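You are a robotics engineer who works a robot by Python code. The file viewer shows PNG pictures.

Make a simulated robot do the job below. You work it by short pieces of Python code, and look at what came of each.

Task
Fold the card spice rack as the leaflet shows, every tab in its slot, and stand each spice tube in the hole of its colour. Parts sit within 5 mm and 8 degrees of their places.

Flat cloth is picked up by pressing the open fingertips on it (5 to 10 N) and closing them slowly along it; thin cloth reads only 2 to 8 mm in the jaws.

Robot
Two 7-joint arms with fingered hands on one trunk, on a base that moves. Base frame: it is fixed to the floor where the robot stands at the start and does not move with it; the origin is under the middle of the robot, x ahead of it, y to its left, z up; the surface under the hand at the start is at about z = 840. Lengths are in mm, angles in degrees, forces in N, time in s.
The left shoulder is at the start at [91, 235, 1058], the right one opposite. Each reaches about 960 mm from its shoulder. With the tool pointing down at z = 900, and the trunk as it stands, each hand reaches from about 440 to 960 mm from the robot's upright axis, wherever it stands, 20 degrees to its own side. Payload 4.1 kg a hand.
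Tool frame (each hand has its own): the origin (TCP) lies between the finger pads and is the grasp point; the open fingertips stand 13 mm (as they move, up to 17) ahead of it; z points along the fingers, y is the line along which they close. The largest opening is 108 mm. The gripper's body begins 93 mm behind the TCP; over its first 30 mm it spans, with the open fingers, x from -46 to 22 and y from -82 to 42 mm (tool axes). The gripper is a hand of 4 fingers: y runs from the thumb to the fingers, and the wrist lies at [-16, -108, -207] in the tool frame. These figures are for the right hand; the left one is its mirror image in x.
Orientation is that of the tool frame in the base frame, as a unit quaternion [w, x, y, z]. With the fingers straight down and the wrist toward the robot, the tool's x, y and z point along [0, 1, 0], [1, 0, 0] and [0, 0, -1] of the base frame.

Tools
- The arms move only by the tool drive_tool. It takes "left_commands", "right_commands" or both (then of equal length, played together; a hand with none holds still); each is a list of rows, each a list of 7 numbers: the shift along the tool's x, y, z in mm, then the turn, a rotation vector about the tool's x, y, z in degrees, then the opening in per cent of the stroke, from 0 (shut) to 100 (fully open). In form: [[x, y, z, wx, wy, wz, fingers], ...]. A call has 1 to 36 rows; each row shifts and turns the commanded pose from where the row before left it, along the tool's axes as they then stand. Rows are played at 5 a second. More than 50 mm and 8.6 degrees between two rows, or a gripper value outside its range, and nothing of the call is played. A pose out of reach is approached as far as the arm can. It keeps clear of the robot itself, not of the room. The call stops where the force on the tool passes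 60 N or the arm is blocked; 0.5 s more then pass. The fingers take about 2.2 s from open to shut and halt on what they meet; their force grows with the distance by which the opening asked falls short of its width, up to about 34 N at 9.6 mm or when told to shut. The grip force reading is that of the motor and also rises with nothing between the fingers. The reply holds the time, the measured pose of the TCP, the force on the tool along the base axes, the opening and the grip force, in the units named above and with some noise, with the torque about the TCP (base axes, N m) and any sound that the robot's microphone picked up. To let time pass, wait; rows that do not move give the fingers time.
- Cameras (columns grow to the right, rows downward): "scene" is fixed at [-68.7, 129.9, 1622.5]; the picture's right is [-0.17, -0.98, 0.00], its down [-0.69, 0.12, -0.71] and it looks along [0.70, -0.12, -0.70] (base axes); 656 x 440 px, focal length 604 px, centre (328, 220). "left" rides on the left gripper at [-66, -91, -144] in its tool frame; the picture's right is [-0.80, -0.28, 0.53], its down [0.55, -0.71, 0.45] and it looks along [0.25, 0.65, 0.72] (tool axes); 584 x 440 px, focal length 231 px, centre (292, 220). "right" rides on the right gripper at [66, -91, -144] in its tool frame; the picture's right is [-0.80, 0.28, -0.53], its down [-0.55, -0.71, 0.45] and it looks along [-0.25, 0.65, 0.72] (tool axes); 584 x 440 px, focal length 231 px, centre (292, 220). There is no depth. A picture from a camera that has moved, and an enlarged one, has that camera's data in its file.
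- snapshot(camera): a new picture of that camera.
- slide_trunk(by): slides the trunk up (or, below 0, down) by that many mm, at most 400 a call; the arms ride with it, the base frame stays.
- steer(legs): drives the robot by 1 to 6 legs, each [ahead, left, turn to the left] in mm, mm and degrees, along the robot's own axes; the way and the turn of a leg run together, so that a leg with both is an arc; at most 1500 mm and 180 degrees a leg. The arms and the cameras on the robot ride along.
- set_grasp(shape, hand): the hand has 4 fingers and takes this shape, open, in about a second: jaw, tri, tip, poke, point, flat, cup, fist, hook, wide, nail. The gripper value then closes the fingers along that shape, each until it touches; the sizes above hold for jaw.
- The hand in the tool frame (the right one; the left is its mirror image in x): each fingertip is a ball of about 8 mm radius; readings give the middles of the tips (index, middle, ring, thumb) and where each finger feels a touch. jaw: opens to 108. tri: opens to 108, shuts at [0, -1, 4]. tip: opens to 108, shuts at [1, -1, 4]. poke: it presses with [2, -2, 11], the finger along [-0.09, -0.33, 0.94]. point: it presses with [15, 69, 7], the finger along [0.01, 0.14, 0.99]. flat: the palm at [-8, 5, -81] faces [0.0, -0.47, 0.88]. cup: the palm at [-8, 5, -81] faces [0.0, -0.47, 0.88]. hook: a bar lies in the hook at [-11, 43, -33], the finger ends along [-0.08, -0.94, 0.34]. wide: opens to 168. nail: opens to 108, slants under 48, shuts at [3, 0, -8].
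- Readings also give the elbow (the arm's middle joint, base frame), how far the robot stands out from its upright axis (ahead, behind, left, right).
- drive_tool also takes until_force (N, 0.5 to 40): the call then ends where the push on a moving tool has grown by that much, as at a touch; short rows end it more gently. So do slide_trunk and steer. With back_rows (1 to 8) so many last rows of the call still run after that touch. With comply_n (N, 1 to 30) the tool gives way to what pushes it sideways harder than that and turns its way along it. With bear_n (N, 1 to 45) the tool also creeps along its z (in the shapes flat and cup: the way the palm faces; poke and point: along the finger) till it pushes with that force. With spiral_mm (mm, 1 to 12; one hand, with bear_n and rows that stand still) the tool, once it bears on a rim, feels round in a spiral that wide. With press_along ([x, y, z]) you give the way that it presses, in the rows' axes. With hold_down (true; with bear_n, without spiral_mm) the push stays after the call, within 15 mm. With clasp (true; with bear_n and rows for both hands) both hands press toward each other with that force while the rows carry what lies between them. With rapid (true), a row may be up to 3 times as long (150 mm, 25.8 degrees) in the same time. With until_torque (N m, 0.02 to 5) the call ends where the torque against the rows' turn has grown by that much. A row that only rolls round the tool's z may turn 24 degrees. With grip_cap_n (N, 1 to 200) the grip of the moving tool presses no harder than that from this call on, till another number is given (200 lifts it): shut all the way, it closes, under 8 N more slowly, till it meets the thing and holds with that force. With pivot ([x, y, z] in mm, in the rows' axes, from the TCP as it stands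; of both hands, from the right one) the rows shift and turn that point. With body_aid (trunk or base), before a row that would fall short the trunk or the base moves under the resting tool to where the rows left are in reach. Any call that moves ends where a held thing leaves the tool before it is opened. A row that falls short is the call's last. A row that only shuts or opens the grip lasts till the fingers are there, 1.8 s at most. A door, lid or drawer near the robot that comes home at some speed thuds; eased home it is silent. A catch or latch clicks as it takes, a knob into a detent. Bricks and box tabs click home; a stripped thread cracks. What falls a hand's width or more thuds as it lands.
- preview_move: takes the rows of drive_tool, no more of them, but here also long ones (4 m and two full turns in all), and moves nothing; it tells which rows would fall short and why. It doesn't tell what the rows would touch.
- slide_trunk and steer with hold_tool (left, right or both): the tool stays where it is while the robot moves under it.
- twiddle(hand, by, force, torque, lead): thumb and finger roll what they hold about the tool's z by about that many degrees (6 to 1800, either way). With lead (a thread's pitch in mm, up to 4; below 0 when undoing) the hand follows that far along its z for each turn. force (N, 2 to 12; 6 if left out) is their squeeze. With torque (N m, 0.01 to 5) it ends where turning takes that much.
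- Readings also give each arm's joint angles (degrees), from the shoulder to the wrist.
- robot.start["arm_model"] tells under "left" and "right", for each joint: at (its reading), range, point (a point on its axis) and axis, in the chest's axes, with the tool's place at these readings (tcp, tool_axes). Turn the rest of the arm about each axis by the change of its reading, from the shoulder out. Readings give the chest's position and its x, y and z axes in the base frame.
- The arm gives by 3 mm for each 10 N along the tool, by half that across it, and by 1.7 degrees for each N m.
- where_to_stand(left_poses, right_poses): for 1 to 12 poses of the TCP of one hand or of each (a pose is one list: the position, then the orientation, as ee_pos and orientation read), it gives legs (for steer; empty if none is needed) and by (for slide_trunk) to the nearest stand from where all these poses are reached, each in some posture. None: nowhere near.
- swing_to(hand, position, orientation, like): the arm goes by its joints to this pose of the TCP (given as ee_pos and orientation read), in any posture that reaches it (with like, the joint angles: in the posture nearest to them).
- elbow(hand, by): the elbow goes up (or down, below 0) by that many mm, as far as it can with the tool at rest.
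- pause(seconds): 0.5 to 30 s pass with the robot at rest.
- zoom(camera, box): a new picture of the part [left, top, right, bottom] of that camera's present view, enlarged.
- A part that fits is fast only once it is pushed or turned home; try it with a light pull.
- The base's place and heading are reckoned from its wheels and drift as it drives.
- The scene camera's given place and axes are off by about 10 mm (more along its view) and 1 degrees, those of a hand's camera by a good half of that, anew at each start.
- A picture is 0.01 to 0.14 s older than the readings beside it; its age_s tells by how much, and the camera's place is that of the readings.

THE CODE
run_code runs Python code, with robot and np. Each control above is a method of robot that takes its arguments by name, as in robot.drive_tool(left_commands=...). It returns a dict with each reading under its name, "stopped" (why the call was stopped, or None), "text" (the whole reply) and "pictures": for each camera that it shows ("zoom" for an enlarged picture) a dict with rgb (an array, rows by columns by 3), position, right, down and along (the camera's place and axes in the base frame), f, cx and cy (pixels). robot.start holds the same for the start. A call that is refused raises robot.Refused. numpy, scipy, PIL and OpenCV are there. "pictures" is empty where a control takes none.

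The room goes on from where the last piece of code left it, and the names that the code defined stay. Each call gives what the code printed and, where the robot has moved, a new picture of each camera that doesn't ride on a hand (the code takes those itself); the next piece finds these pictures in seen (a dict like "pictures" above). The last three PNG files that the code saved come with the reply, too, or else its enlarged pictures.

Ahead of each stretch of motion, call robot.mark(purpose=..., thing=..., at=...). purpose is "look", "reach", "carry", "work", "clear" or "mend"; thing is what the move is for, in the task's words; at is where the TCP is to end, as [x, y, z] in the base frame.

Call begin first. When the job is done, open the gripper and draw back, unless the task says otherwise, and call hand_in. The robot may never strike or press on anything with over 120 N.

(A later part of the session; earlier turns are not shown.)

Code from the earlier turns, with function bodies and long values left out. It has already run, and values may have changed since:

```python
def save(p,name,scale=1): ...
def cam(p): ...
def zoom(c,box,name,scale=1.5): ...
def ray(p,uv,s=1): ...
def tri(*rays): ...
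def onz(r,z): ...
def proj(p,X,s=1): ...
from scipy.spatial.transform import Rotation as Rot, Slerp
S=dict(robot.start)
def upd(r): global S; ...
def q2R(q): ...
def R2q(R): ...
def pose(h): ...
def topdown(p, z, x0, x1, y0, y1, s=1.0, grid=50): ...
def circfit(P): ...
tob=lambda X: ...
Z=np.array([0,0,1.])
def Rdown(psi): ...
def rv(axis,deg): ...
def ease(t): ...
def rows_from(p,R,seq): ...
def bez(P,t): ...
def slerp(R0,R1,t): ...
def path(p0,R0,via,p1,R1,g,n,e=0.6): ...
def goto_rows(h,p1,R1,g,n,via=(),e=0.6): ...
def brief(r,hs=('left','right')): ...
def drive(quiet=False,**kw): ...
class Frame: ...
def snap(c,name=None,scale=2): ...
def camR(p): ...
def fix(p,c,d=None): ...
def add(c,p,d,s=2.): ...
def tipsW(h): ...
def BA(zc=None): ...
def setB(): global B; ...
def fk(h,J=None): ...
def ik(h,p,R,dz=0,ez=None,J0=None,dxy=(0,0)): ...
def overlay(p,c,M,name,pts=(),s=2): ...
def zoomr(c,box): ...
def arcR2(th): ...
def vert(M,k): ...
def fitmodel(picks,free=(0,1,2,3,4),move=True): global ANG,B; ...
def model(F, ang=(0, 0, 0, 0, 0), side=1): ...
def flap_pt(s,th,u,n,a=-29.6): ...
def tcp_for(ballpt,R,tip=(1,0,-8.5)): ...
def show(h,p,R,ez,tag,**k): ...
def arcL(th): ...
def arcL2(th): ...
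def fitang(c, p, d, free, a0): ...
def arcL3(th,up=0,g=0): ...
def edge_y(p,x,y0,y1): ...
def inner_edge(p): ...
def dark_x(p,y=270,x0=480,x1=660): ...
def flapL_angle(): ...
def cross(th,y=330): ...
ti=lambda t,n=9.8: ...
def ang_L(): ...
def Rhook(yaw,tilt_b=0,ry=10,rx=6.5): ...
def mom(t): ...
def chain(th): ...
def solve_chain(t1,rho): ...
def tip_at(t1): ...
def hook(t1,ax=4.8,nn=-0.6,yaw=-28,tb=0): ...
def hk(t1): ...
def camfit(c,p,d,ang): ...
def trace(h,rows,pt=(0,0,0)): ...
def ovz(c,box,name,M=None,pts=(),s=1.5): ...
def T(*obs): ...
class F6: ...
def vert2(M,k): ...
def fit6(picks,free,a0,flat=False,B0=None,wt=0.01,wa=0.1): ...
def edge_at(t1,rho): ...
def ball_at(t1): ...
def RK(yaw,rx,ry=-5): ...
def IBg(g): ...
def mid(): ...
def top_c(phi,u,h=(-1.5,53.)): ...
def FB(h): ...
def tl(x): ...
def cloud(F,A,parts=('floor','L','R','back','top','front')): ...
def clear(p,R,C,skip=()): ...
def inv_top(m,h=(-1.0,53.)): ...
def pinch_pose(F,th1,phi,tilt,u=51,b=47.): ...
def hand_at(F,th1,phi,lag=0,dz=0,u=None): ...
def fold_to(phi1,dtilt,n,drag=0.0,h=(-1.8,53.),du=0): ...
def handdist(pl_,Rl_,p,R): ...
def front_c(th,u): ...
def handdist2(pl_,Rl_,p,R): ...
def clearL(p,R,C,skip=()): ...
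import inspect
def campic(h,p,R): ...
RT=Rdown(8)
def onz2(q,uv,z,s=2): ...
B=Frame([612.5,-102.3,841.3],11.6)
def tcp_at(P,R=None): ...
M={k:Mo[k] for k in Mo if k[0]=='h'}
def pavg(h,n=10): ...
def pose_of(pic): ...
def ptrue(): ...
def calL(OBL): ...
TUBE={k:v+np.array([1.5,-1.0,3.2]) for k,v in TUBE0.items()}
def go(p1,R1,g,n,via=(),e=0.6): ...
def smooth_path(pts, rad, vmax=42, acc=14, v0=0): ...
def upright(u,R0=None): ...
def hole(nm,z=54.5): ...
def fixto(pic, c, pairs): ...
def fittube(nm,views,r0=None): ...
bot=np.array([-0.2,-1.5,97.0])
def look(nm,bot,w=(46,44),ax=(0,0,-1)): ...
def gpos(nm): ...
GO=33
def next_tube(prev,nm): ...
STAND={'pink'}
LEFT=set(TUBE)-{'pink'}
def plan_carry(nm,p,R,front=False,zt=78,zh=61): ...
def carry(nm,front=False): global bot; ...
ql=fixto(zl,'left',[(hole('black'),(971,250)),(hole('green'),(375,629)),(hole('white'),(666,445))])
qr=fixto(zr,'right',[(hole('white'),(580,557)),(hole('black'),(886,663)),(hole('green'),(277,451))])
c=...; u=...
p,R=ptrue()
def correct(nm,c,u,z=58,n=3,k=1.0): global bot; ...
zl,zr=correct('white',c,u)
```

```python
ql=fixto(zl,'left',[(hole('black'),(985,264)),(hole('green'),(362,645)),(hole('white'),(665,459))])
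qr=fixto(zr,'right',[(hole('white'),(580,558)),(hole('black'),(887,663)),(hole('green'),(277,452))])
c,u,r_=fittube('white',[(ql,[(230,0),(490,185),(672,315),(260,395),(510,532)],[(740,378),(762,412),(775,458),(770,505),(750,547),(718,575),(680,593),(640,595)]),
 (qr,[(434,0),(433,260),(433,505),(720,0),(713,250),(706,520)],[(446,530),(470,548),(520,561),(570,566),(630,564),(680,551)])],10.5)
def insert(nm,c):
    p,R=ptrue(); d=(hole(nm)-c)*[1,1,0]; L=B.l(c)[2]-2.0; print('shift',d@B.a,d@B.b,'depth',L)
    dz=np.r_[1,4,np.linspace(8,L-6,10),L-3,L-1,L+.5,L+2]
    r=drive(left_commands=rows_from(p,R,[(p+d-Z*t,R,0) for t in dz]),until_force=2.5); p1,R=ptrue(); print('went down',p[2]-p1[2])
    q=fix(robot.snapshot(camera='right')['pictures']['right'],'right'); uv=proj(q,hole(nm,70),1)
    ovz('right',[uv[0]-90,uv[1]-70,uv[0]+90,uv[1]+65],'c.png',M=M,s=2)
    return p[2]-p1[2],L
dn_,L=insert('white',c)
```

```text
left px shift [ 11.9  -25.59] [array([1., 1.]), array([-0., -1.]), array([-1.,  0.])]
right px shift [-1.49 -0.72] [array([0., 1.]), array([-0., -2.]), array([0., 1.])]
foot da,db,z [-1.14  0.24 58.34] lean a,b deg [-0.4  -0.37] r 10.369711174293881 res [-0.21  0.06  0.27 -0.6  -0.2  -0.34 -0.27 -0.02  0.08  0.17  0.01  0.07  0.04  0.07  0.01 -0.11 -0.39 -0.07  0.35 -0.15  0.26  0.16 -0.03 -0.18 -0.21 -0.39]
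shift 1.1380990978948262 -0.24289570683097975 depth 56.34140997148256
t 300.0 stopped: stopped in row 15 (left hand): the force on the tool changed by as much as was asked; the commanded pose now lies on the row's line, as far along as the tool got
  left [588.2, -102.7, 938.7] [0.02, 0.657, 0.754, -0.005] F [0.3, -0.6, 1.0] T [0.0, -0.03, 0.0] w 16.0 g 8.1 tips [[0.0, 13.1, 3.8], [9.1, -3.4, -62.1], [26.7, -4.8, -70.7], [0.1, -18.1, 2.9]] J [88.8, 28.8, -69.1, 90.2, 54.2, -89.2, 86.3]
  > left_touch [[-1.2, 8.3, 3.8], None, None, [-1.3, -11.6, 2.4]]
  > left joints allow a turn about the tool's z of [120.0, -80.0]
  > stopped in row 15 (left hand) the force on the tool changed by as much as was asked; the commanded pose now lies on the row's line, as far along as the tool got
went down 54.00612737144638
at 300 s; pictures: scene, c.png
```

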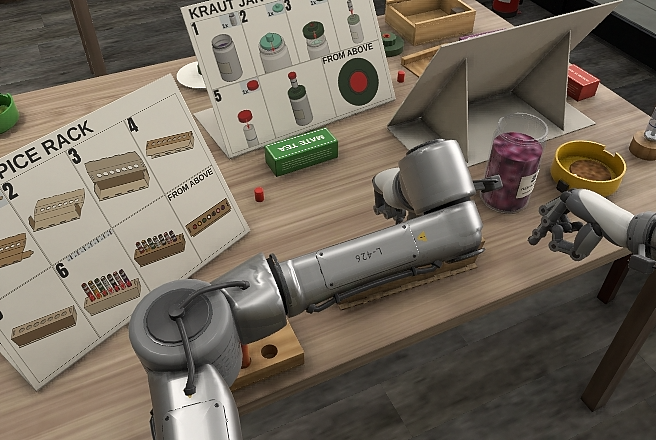

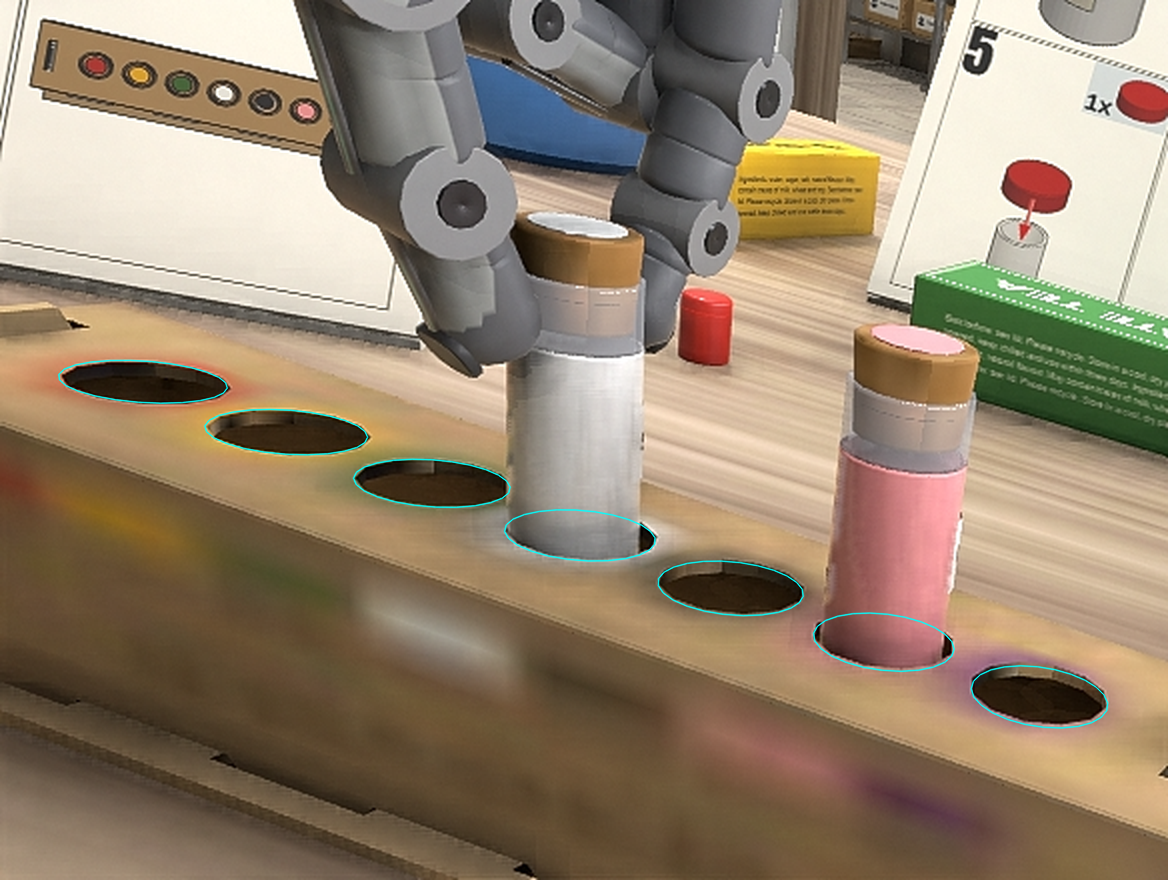

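```python
STAND.add('white'); LEFT.discard('white'); GOFF=np.array([3.8,1.0,-8.7])
z9=next_tube('white','red')
z4=ovz('scene',[305,180,500,320],'a.png',M=M,s=2)
```

```text
301.7 None 36.4
t 304.6 stopped: None
  left [437.7, 165.6, 945.6] [0.002, 0.654, 0.757, -0.001] F [0.3, 0.0, -0.5] T [0.01, -0.01, 0.03] w 36.4 g 0.1 tips [[0.4, 25.8, 4.4], [10.5, -3.5, -50.5], [27.1, -8.4, -60.4], [1.7, -26.6, 2.9]] J [71.3, 72.1, -56.0, 134.7, 61.9, -90.5, 85.1]
  > left joints allow a turn about the tool's z of [240.0, -90.0]
[-1.22 -0.44 -1.82] [176.3, 470.0, 1088.7]
at 305 s; pictures: scene, b.png, a.png
```

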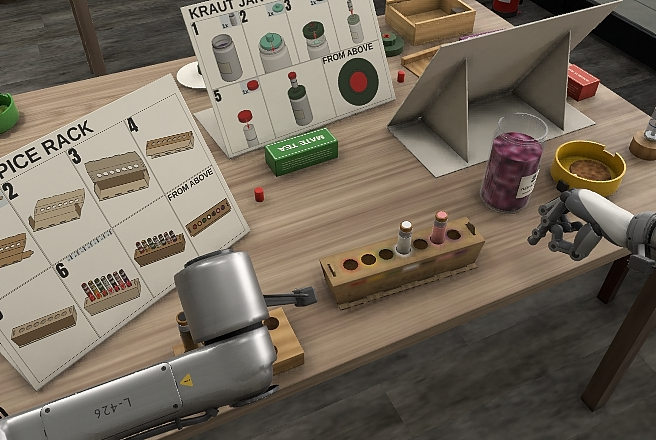

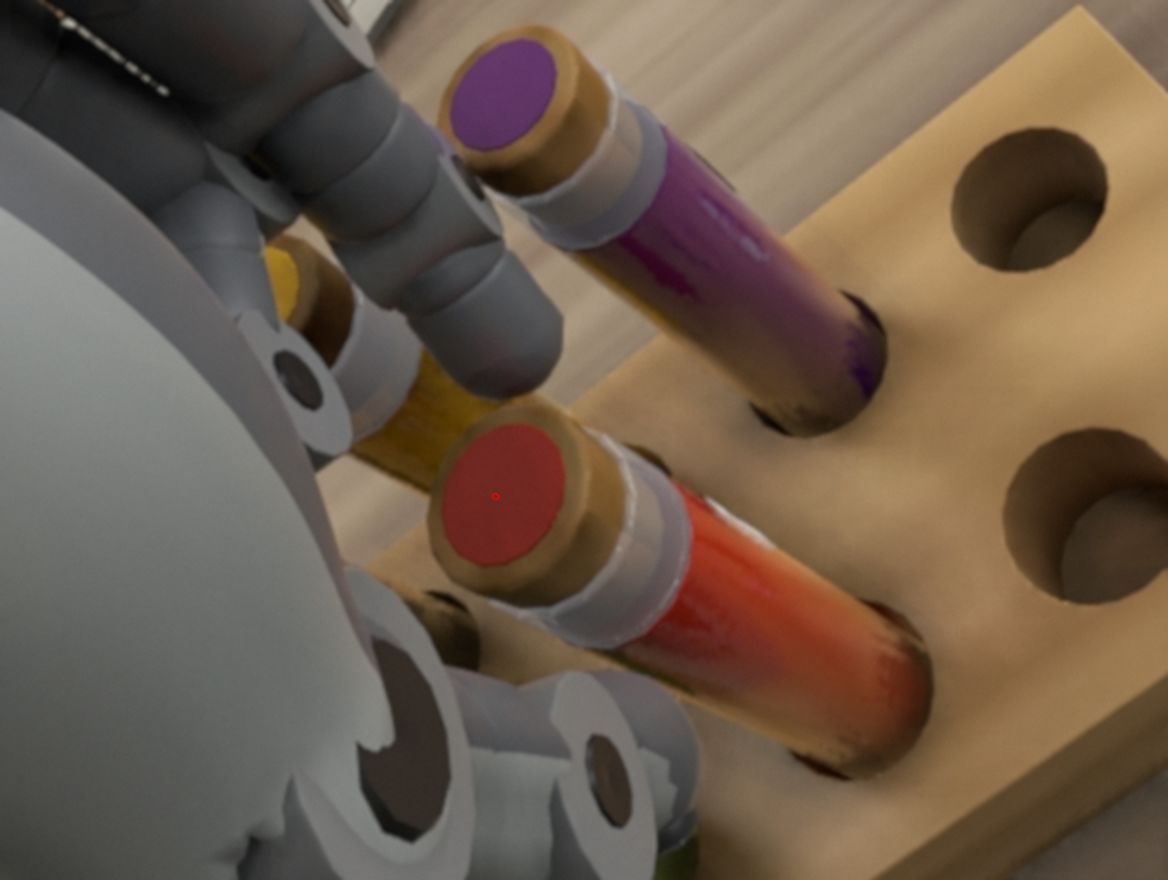

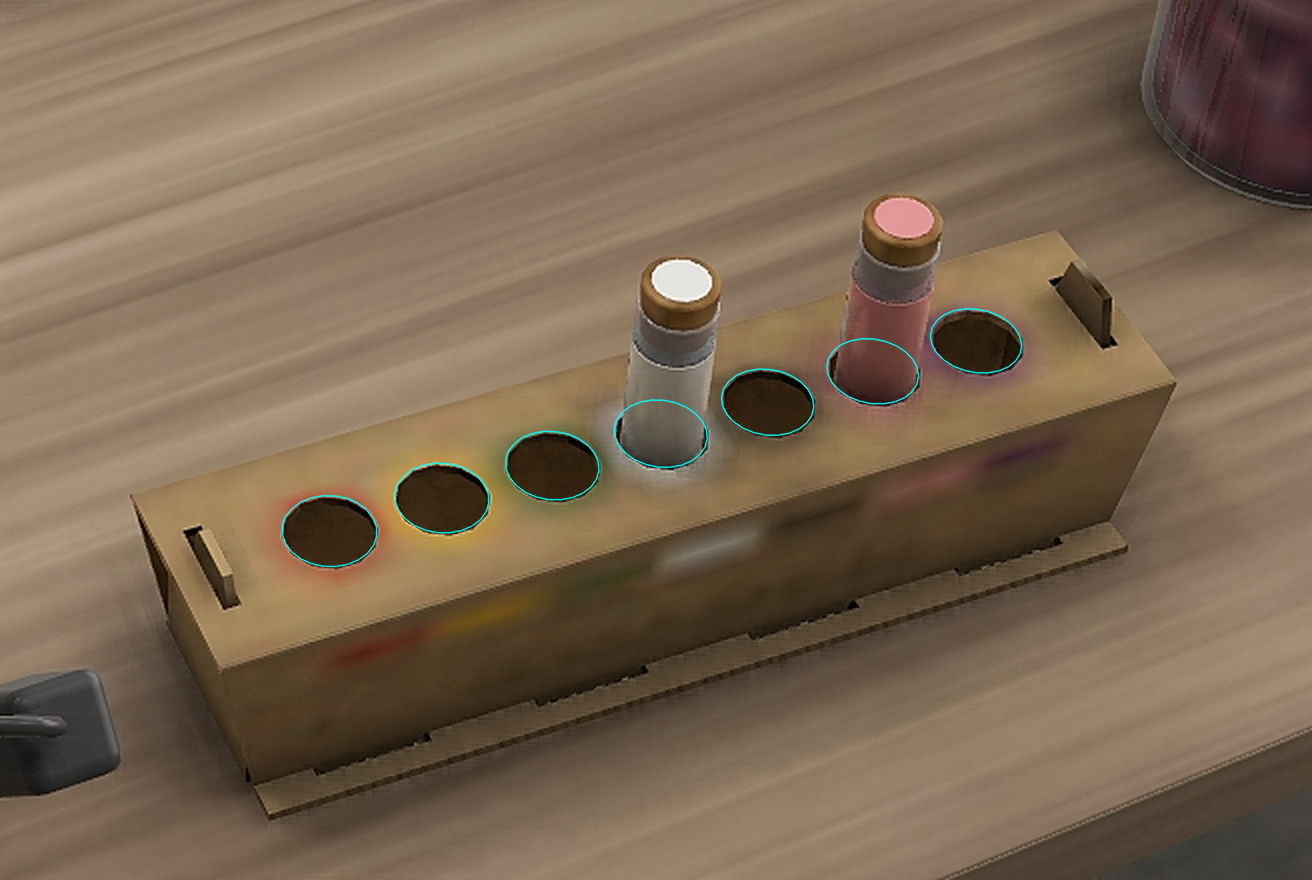

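```python
src=inspect.getsource(plan_carry).replace("p1=hole(nm,zh)-RT@bot;","p1=hole(nm,zh)-RT@bot+2.0*B.a;"); exec(src)
_=plan_carry('red',*ptrue())
zl,zr=carry('red')
```

```text
clear {'purple': 13, 'green': 19, 'yellow': 28, 'black': 54, 'white@rack': 72, 'pink@rack': 135}
foot z at 1 mm sideways 872 rows 10
min foot z over rack 61.0
306.3 None 16.8 7.9 [[-1.6, 10.4, 3.8], None, None, [0.7, -9.4, 2.9]]
clear {'purple': 13, 'green': 19, 'yellow': 27, 'black': 54, 'white@rack': 72, 'pink@rack': 135}
foot z at 1 mm sideways 872 rows 10
min foot z over rack 61.0
t 308.8 stopped: None
  left [566.4, -15.2, 1002.2] [-0.002, 0.658, 0.753, 0.003] F [0.0, -0.1, -0.7] T [0.05, -0.01, 0.01] w 16.5 g 7.8 tips [[0.5, 14.7, 3.6], [9.5, -2.5, -62.9], [26.7, -3.9, -71.8], [-0.3, -16.3, 2.6]] J [89.7, 40.1, -63.2, 99.3, 60.7, -95.5, 81.0]
  > left_touch [[-1.3, 10.5, 4.0], None, None, [0.7, -9.6, 2.6]]
  > left joints allow a turn about the tool's z of [130.0, -100.0]
[-29.19  92.64  62.91] [-0.07  0.29  0.14] [307.6, 281.9, 1113.3]
at 309 s; pictures: scene, a.png, b.png
```

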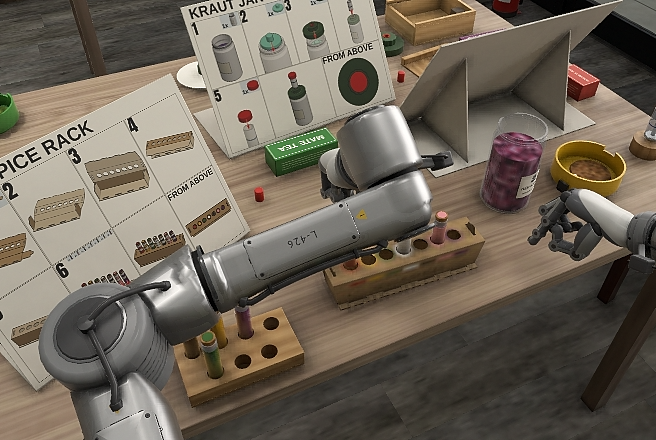

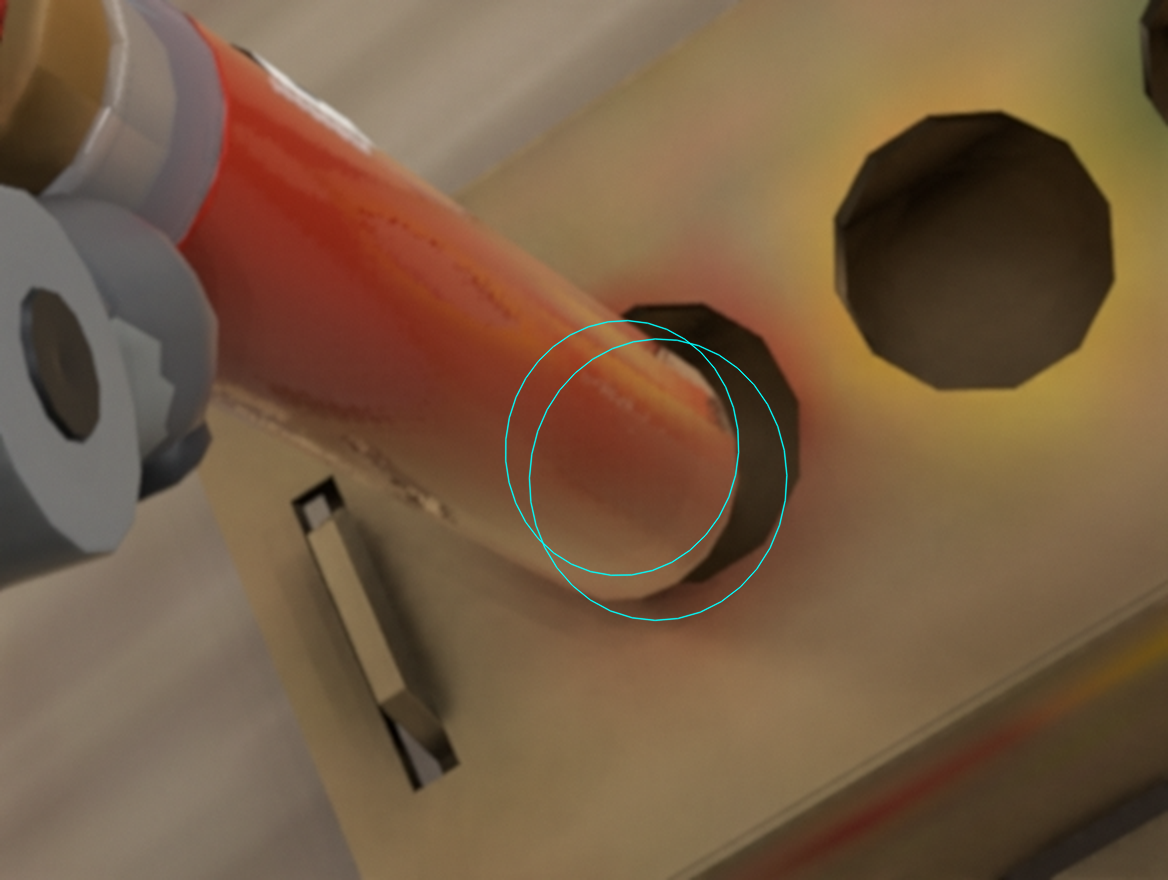

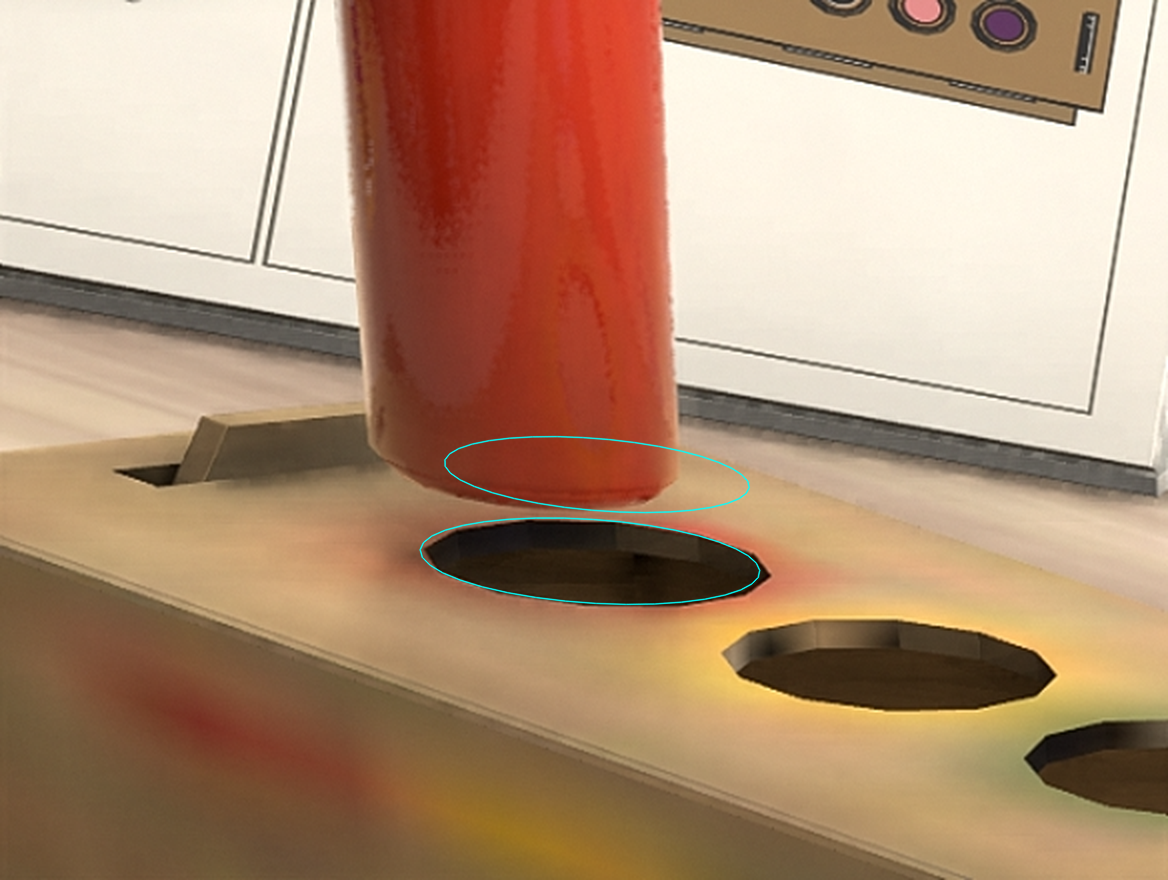

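```python
ql=fixto(zl,'left',[(hole('yellow'),(974,251)),(hole('red'),(671,443))])
qr=fixto(zr,'right',[(hole('red'),(596,563)),(hole('yellow'),(889,665))])
c,u,r_=fittube('red',[(ql,[(186,14),(460,202),(622,315),(215,400),(470,540)],[(700,372),(722,405),(736,450),(735,495),(720,540),(690,577),(650,596),(610,598)]),
 (qr,[(340,0),(354,230),(367,430),(661,0),(671,240),(679,450)],[(385,462),(420,482),(470,495),(540,501),(610,499),(660,490)])],10.4)
p,R=ptrue(); print('foot in tool',R.T@(c-p),'axis in tool',np.degrees(R.T@u), 'axis at pinch',R.T@(c+u*95-p))
```

```text
left px shift [ 16.65 -33.06] [array([1., 1.]), array([-1., -1.])]
right px shift [1.6  2.15] [array([-0.,  0.]), array([ 0., -0.])]
foot da,db,z [-2.91  2.7  63.76] lean a,b deg [ 0.33 -2.6 ] r 10.356767397001276 res [-0.29  0.09  0.27 -0.44  0.2   0.24 -0.03 -0.14 -0.16 -0.02  0.12  0.02 -0.11 -0.17  0.02  0.14 -0.12  0.    0.07 -0.12  0.29  0.41 -0.07 -0.41 -0.25 -0.13]
foot in tool [ 2.92 -5.32 97.49] axis in tool [ -2.28   0.57 -57.25] axis at pinch [-0.87 -4.37  2.57]
at 309 s; pictures: none, as the robot has not moved
```

```python
zl,zr=correct('red',c-0.8*B.a,u)
```

```text
t 309.9 stopped: None
  left [571.2, -14.0, 998.2] [0.019, 0.657, 0.754, -0.009] F [0.6, 0.0, 0.1] T [-0.01, -0.01, 0.02] w 16.5 g 8.1 tips [[0.5, 14.7, 3.6], [9.5, -2.5, -62.9], [26.7, -3.9, -71.8], [-0.3, -16.3, 2.6]] J [88.6, 41.6, -63.3, 100.5, 60.1, -92.6, 82.4]
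  > left_touch [[-1.5, 9.9, 3.5], None, None, [1.0, -9.5, 3.3]]
  > left joints allow a turn about the tool's z of [140.0, -100.0]
[-30.    93.73  57.75]
at 310 s; pictures: scene, a.png, b.png
```

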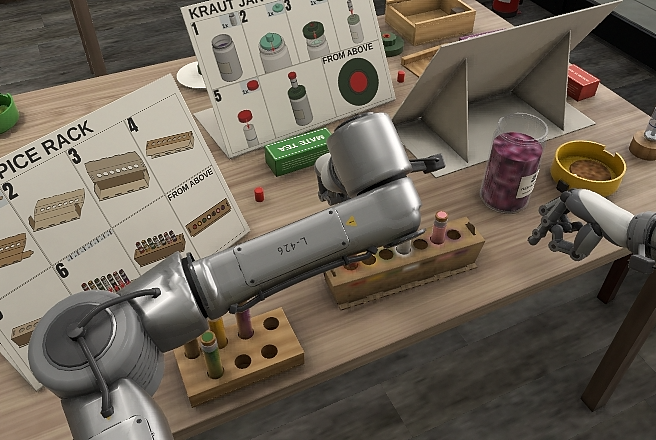

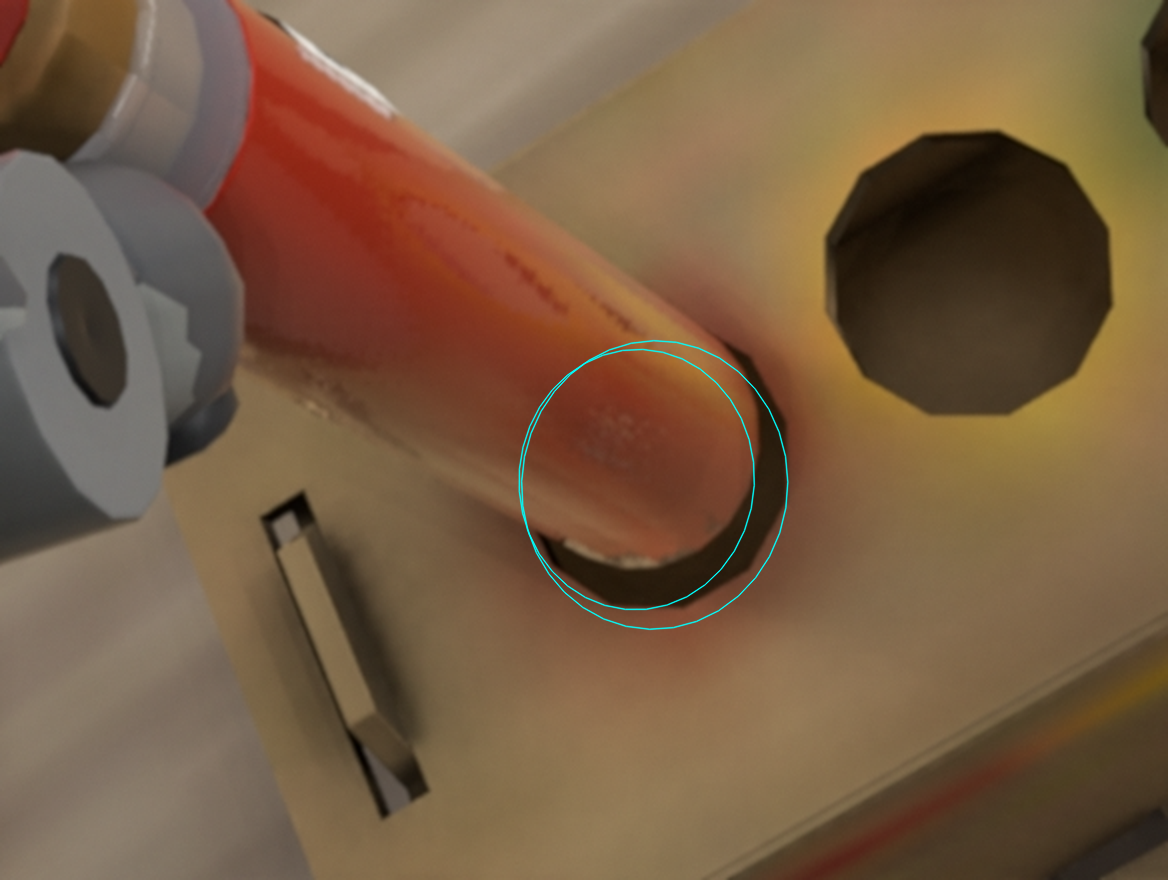

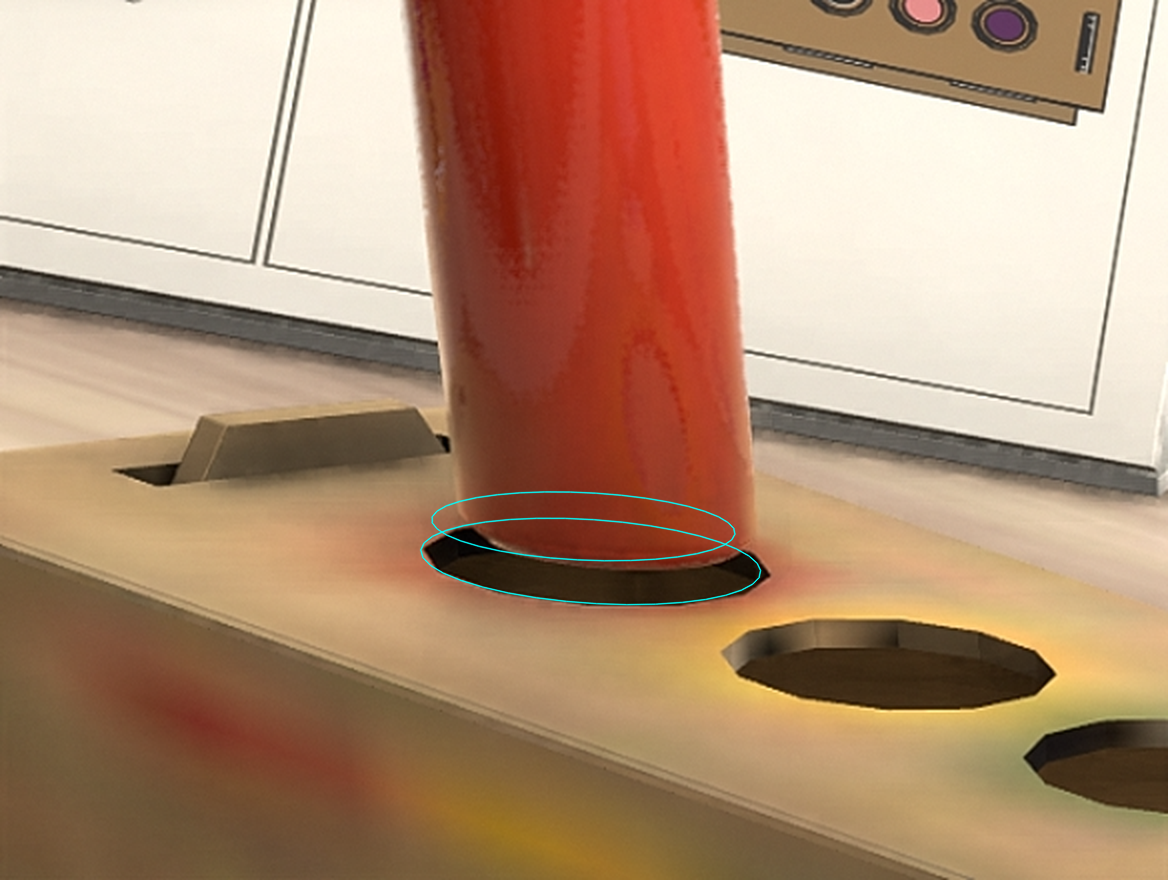

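```python
ql=fixto(zl,'left',[(hole('yellow'),(969,273)),(hole('red'),(654,463))])
qr=fixto(zr,'right',[(hole('red'),(596,563)),(hole('yellow'),(889,664))])
c,u,r_=fittube('red',[(ql,[(232,0),(495,178),(690,318),(243,365),(480,508)],[(726,346),(750,385),(760,430),(752,480),(730,522),(695,555),(650,568),(600,561)]),
 (qr,[(404,0),(430,250),(455,490),(719,0),(738,270),(755,520)],[(475,527),(510,546),(560,558),(620,564),(680,562),(730,555)])],10.4)
def insert(nm,c):
    p,R=ptrue(); d=(hole(nm)-c)*[1,1,0]; L=B.l(c)[2]-2.0; print('shift',d@B.a,d@B.b,'depth',L)
    dz=np.r_[.5,2.5,np.linspace(6.5,L-6,10),L-3,L-1,L+.5,L+2]
    r=drive(left_commands=rows_from(p,R,[(p+d-Z*t,R,0) for t in dz]),until_force=2.5); p1,R=ptrue(); print('went down',p[2]-p1[2])
    q=fix(robot.snapshot(camera='right')['pictures']['right'],'right'); uv=proj(q,hole(nm,70),1)
    ovz('right',[max(0,uv[0]-90),uv[1]-70,max(0,uv[0]-90)+180,uv[1]+65],'c.png',M=M,s=2)
    return p[2]-p1[2],L
if np.linalg.norm((hole('red')-c)[:2])<2.6 and np.degrees(np.arccos(u[2]))<1.5: dn_,L=insert('red',c)
```

```text
left px shift [  3.17 -17.01] [array([1., 2.]), array([-1., -2.])]
right px shift [0.79 1.46] [array([-0.,  1.]), array([ 0., -1.])]
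foot da,db,z [ 1.19 -0.72 57.97] lean a,b deg [0.54 0.47] r 10.367931856604034 res [-0.36  0.19  0.19 -0.66  0.61  0.19  0.05  0.   -0.14 -0.11  0.07  0.01  0.04 -0.02  0.03  0.08 -0.1  -0.08 -0.09 -0.4  -0.08  0.17  0.2  -0.13 -0.1  -0.1 ]
shift -1.1859000732963958 0.7220062733434924 depth 55.97168436680556
t 313.5 stopped: stopped in row 15 (left hand): the force on the tool changed by as much as was asked; the commanded pose now lies on the row's line, as far along as the tool got
  left [568.3, -14.6, 943.4] [0.019, 0.657, 0.754, -0.009] F [0.7, -0.3, 1.2] T [0.01, -0.01, -0.01] w 16.4 g 8.3 tips [[-0.7, 14.8, 4.7], [9.5, -2.5, -62.9], [26.7, -3.9, -71.8], [-0.3, -16.3, 2.6]] J [83.6, 41.2, -65.2, 102.9, 55.2, -90.4, 84.7]
  > left_touch [[-0.5, 9.5, 4.0], None, None, [0.4, -9.7, 3.5]]
  > left joints allow a turn about the tool's z of [140.0, -110.0]
  > stopped in row 15 (left hand) the force on the tool changed by as much as was asked; the commanded pose now lies on the row's line, as far along as the tool got
went down 53.840130674261445
at 313 s; pictures: scene, c.png
```

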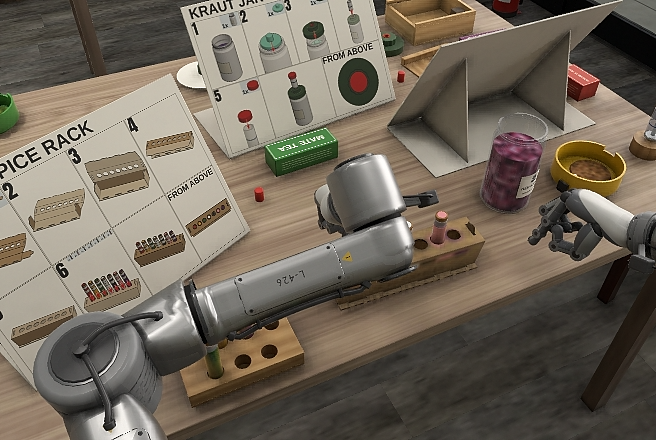

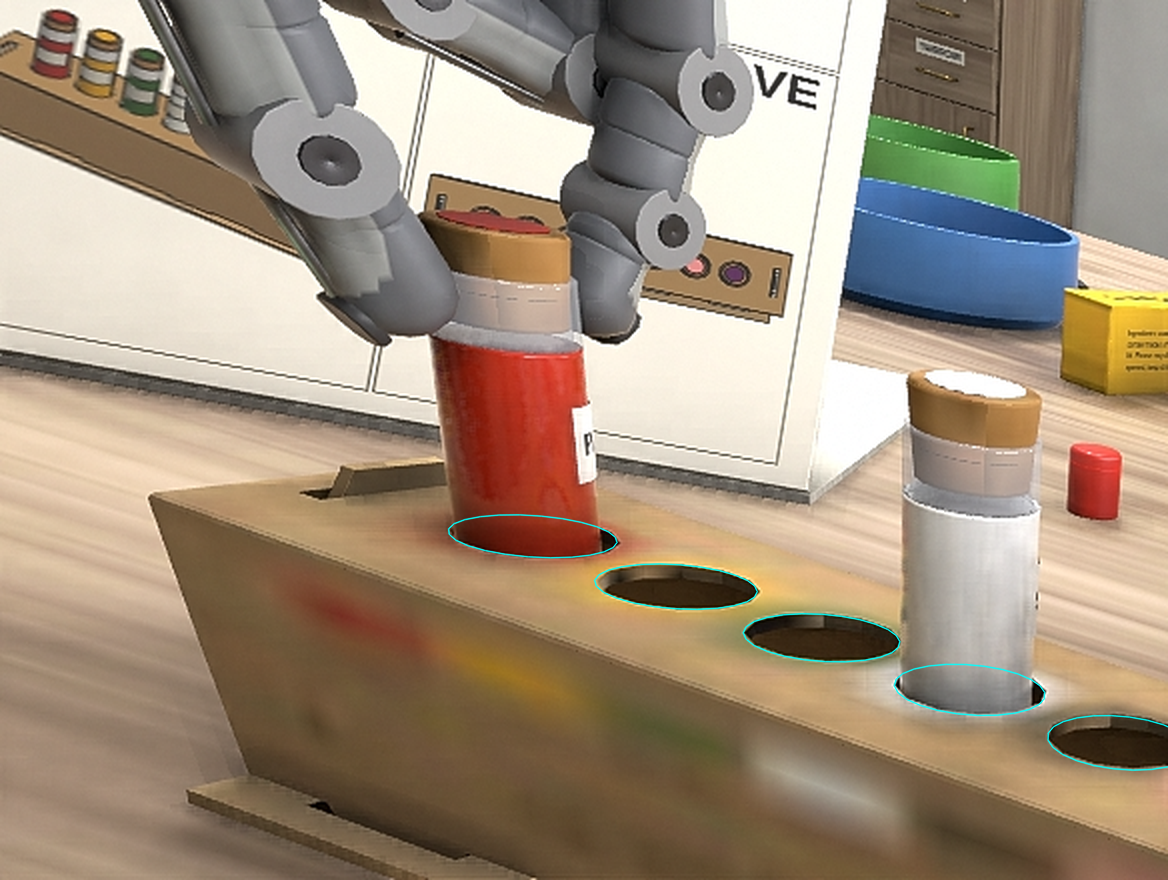

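```python
STAND.add('red'); LEFT.discard('red')
z9=next_tube('red','purple')
z4=ovz('scene',[305,180,500,320],'a.png',M=M,s=2)
seq,_,_=plan_carry('purple',*ptrue(),front=True)
pR,RR=pose('right')
for q,Rq,_ in seq: print(B.l(q),round(handdist(q,Rq,pR,RR)[0]))
```

```text
315.1 None 34.7
t 317.3 stopped: None
  left [487.1, 159.9, 946.1] [0.004, 0.657, 0.754, -0.001] F [-0.8, 0.2, 0.4] T [-0.03, -0.03, 0.0] w 34.7 g 0.0 tips [[0.3, 25.3, 5.2], [9.3, -3.7, -51.9], [27.8, -7.6, -59.9], [1.3, -26.3, 3.7]] J [71.6, 66.9, -56.9, 125.3, 59.4, -88.9, 79.9]
  > left joints allow a turn about the tool's z of [230.0, -140.0]
[ 0.6   1.28 -0.62] [201.6, 451.9, 1080.1]
clear {'green': 55, 'yellow': 18, 'black': 59, 'white@rack': 27, 'pink@rack': 9, 'red@rack': 25}
foot z at 1 mm sideways 874 rows 16
min foot z over rack 61.0
[-69.58 281.38 110.7 ] 383
[-69.58 281.38 127.02] 386
[-69.67 277.63 153.03] 388
[-70.35 249.51 174.62] 368
[-71.25 212.69 177.88] 335
[-72.15 175.61 177.88] 302
[-73.05 138.53 177.88] 269
[-73.95 101.44 177.88] 238
[-74.85  64.36 177.88] 208
[-75.75  27.28 177.88] 180
[-76.66  -9.81 177.88] 156
[-75.85 -46.85 177.78] 136
[-62.68 -80.44 176.98] 112
[-38.63 -90.37 175.56] 108
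[-26.56 -93.15 166.99] 107
[-26.39 -93.19 160.88] 105
at 317 s; pictures: scene, b.png, a.png
```

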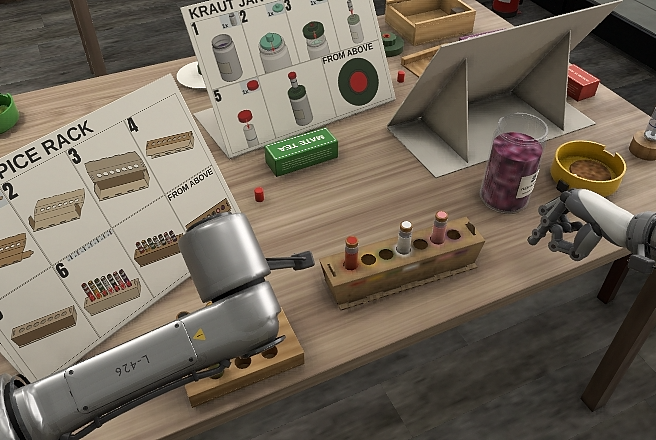

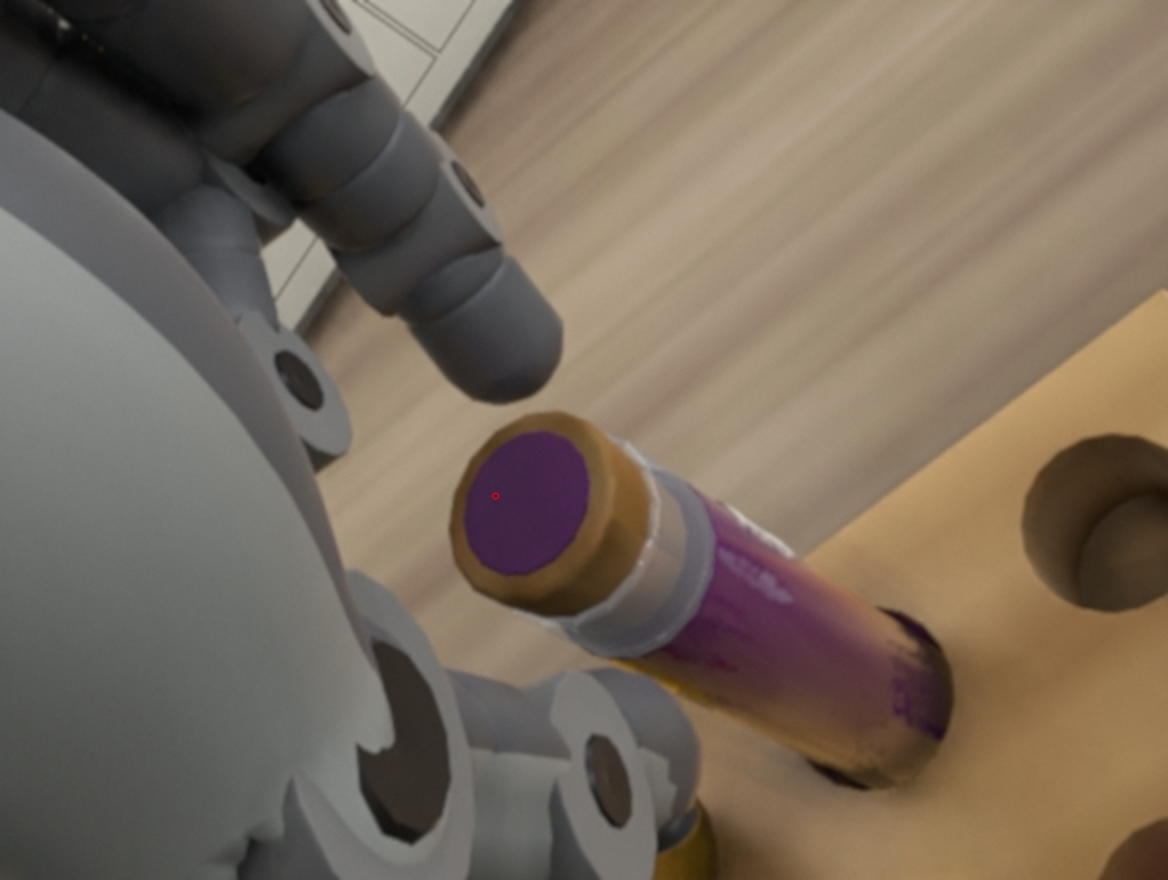

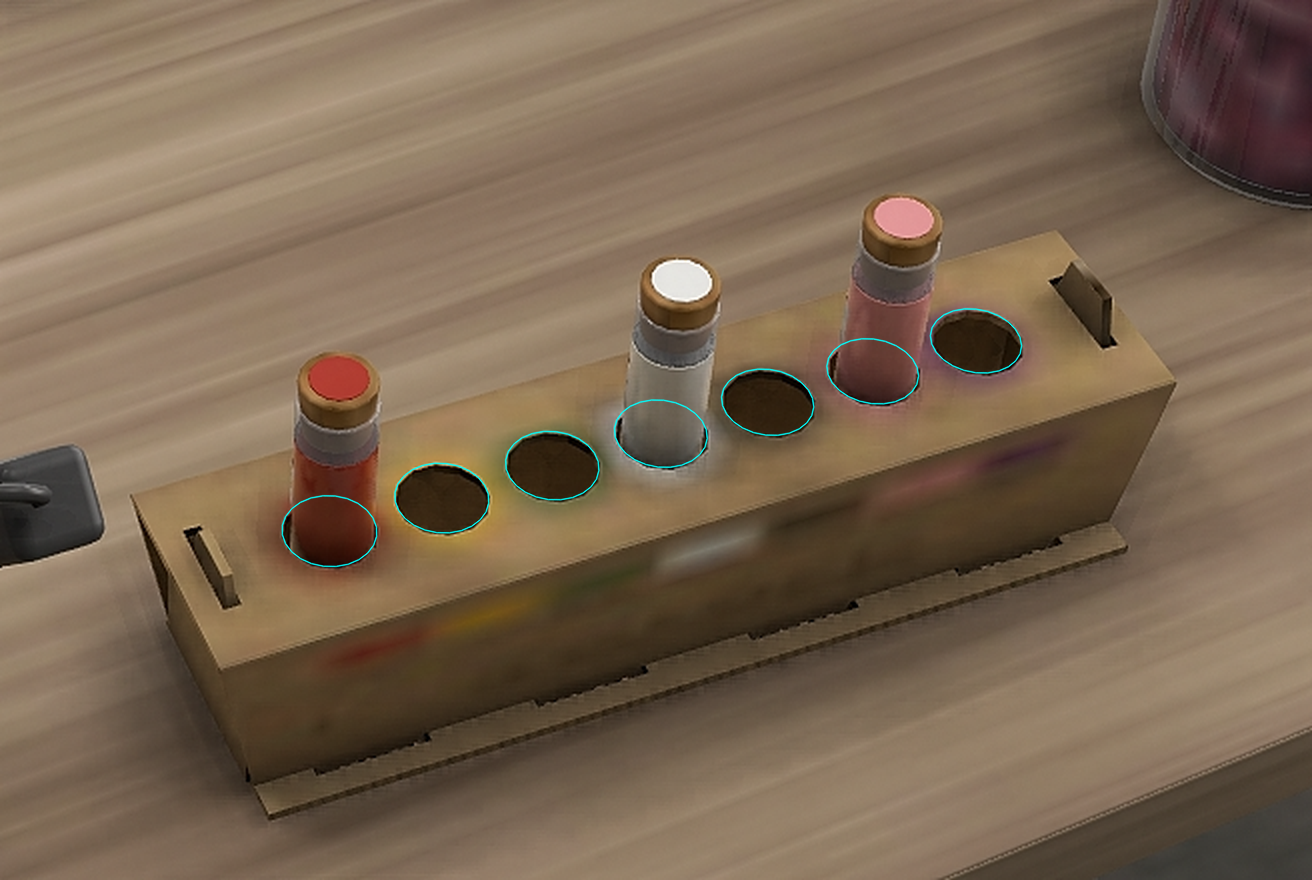

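```python
src=src.replace("p1-52*B.a+12*B.b","p1-55*B.a+7*B.b").replace("+2.0*B.a;","+2.5*B.a-1.0*B.b;"); exec(src)
def offs(z,uv):
    p,R=ptrue(); q=fix(z,'left'); zt=p[2]+10.7-(p[2]-944.5)*0.7
    X=onz(ray(q,uv,2),zt); X0=onz(ray(q,(495,497),2),p[2]+10.7); d=R.T@(X-X0); print('offset in tool',d); return [float(d[0]),float(d[1]),0]
def carry(nm,front=False,d=None):
    global bot
    robot.mark(purpose='reach',thing=nm+' spice tube',at=list(map(float,ptrue()[0])))
    r=drive(left_commands=([[*d,0,0,0,GO]] if d else [])+[[0,0,0,0,0,0,0]],grip_cap_n=8,quiet=True); print(r['time_s'],r['stopped'],S['left_width'],S['left_grip_force'],r.get('left_touch'))
    if not 14<S['left_width']<22: return None,None
    p,R=ptrue(); seq,bot,p1=plan_carry(nm,p,R,front)
    robot.mark(purpose='carry',thing=nm+' spice tube',at=list(map(float,p1-Z*59)))
    r=drive(left_commands=rows_from(p,R,seq)); p,R=ptrue(); print(B.l(p+R@bot),np.degrees(Rot.from_matrix(RT.T@R).as_rotvec()),S['left_elbow'])
    return look(nm,bot)
d=offs(z9,(528,503))
zl,zr=carry('purple',True,d)
```

```text
offset in tool [-2.79 -2.03  0.97]
319.0 None 17.3 7.0 [[-0.2, 8.3, 3.7], None, None, [1.1, -13.2, 3.1]]
clear {'green': 56, 'yellow': 21, 'black': 61, 'white@rack': 29, 'pink@rack': 10, 'red@rack': 27}
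foot z at 1 mm sideways 874 rows 16
min foot z over rack 61.0
t 322.7 stopped: None
  left [608.1, -200.3, 1002.6] [-0.003, 0.657, 0.754, 0.001] F [0.2, 0.1, -0.5] T [0.0, 0.0, 0.02] w 16.3 g 7.6 tips [[-1.2, 12.9, 3.6], [8.6, -3.1, -64.2], [26.6, -3.7, -71.6], [1.1, -19.1, 2.9]] J [100.8, 12.4, -67.9, 63.3, 59.8, -89.8, 77.3]
  > left_touch [[-0.4, 7.7, 4.2], None, None, [0.1, -12.8, 2.7]]
  > left joints allow a turn about the tool's z of [90.0, -30.0]
[-26.52 -95.59  61.37] [0.2  0.4  0.14] [313.1, 82.3, 1129.9]
at 323 s; pictures: scene, a.png, b.png
```

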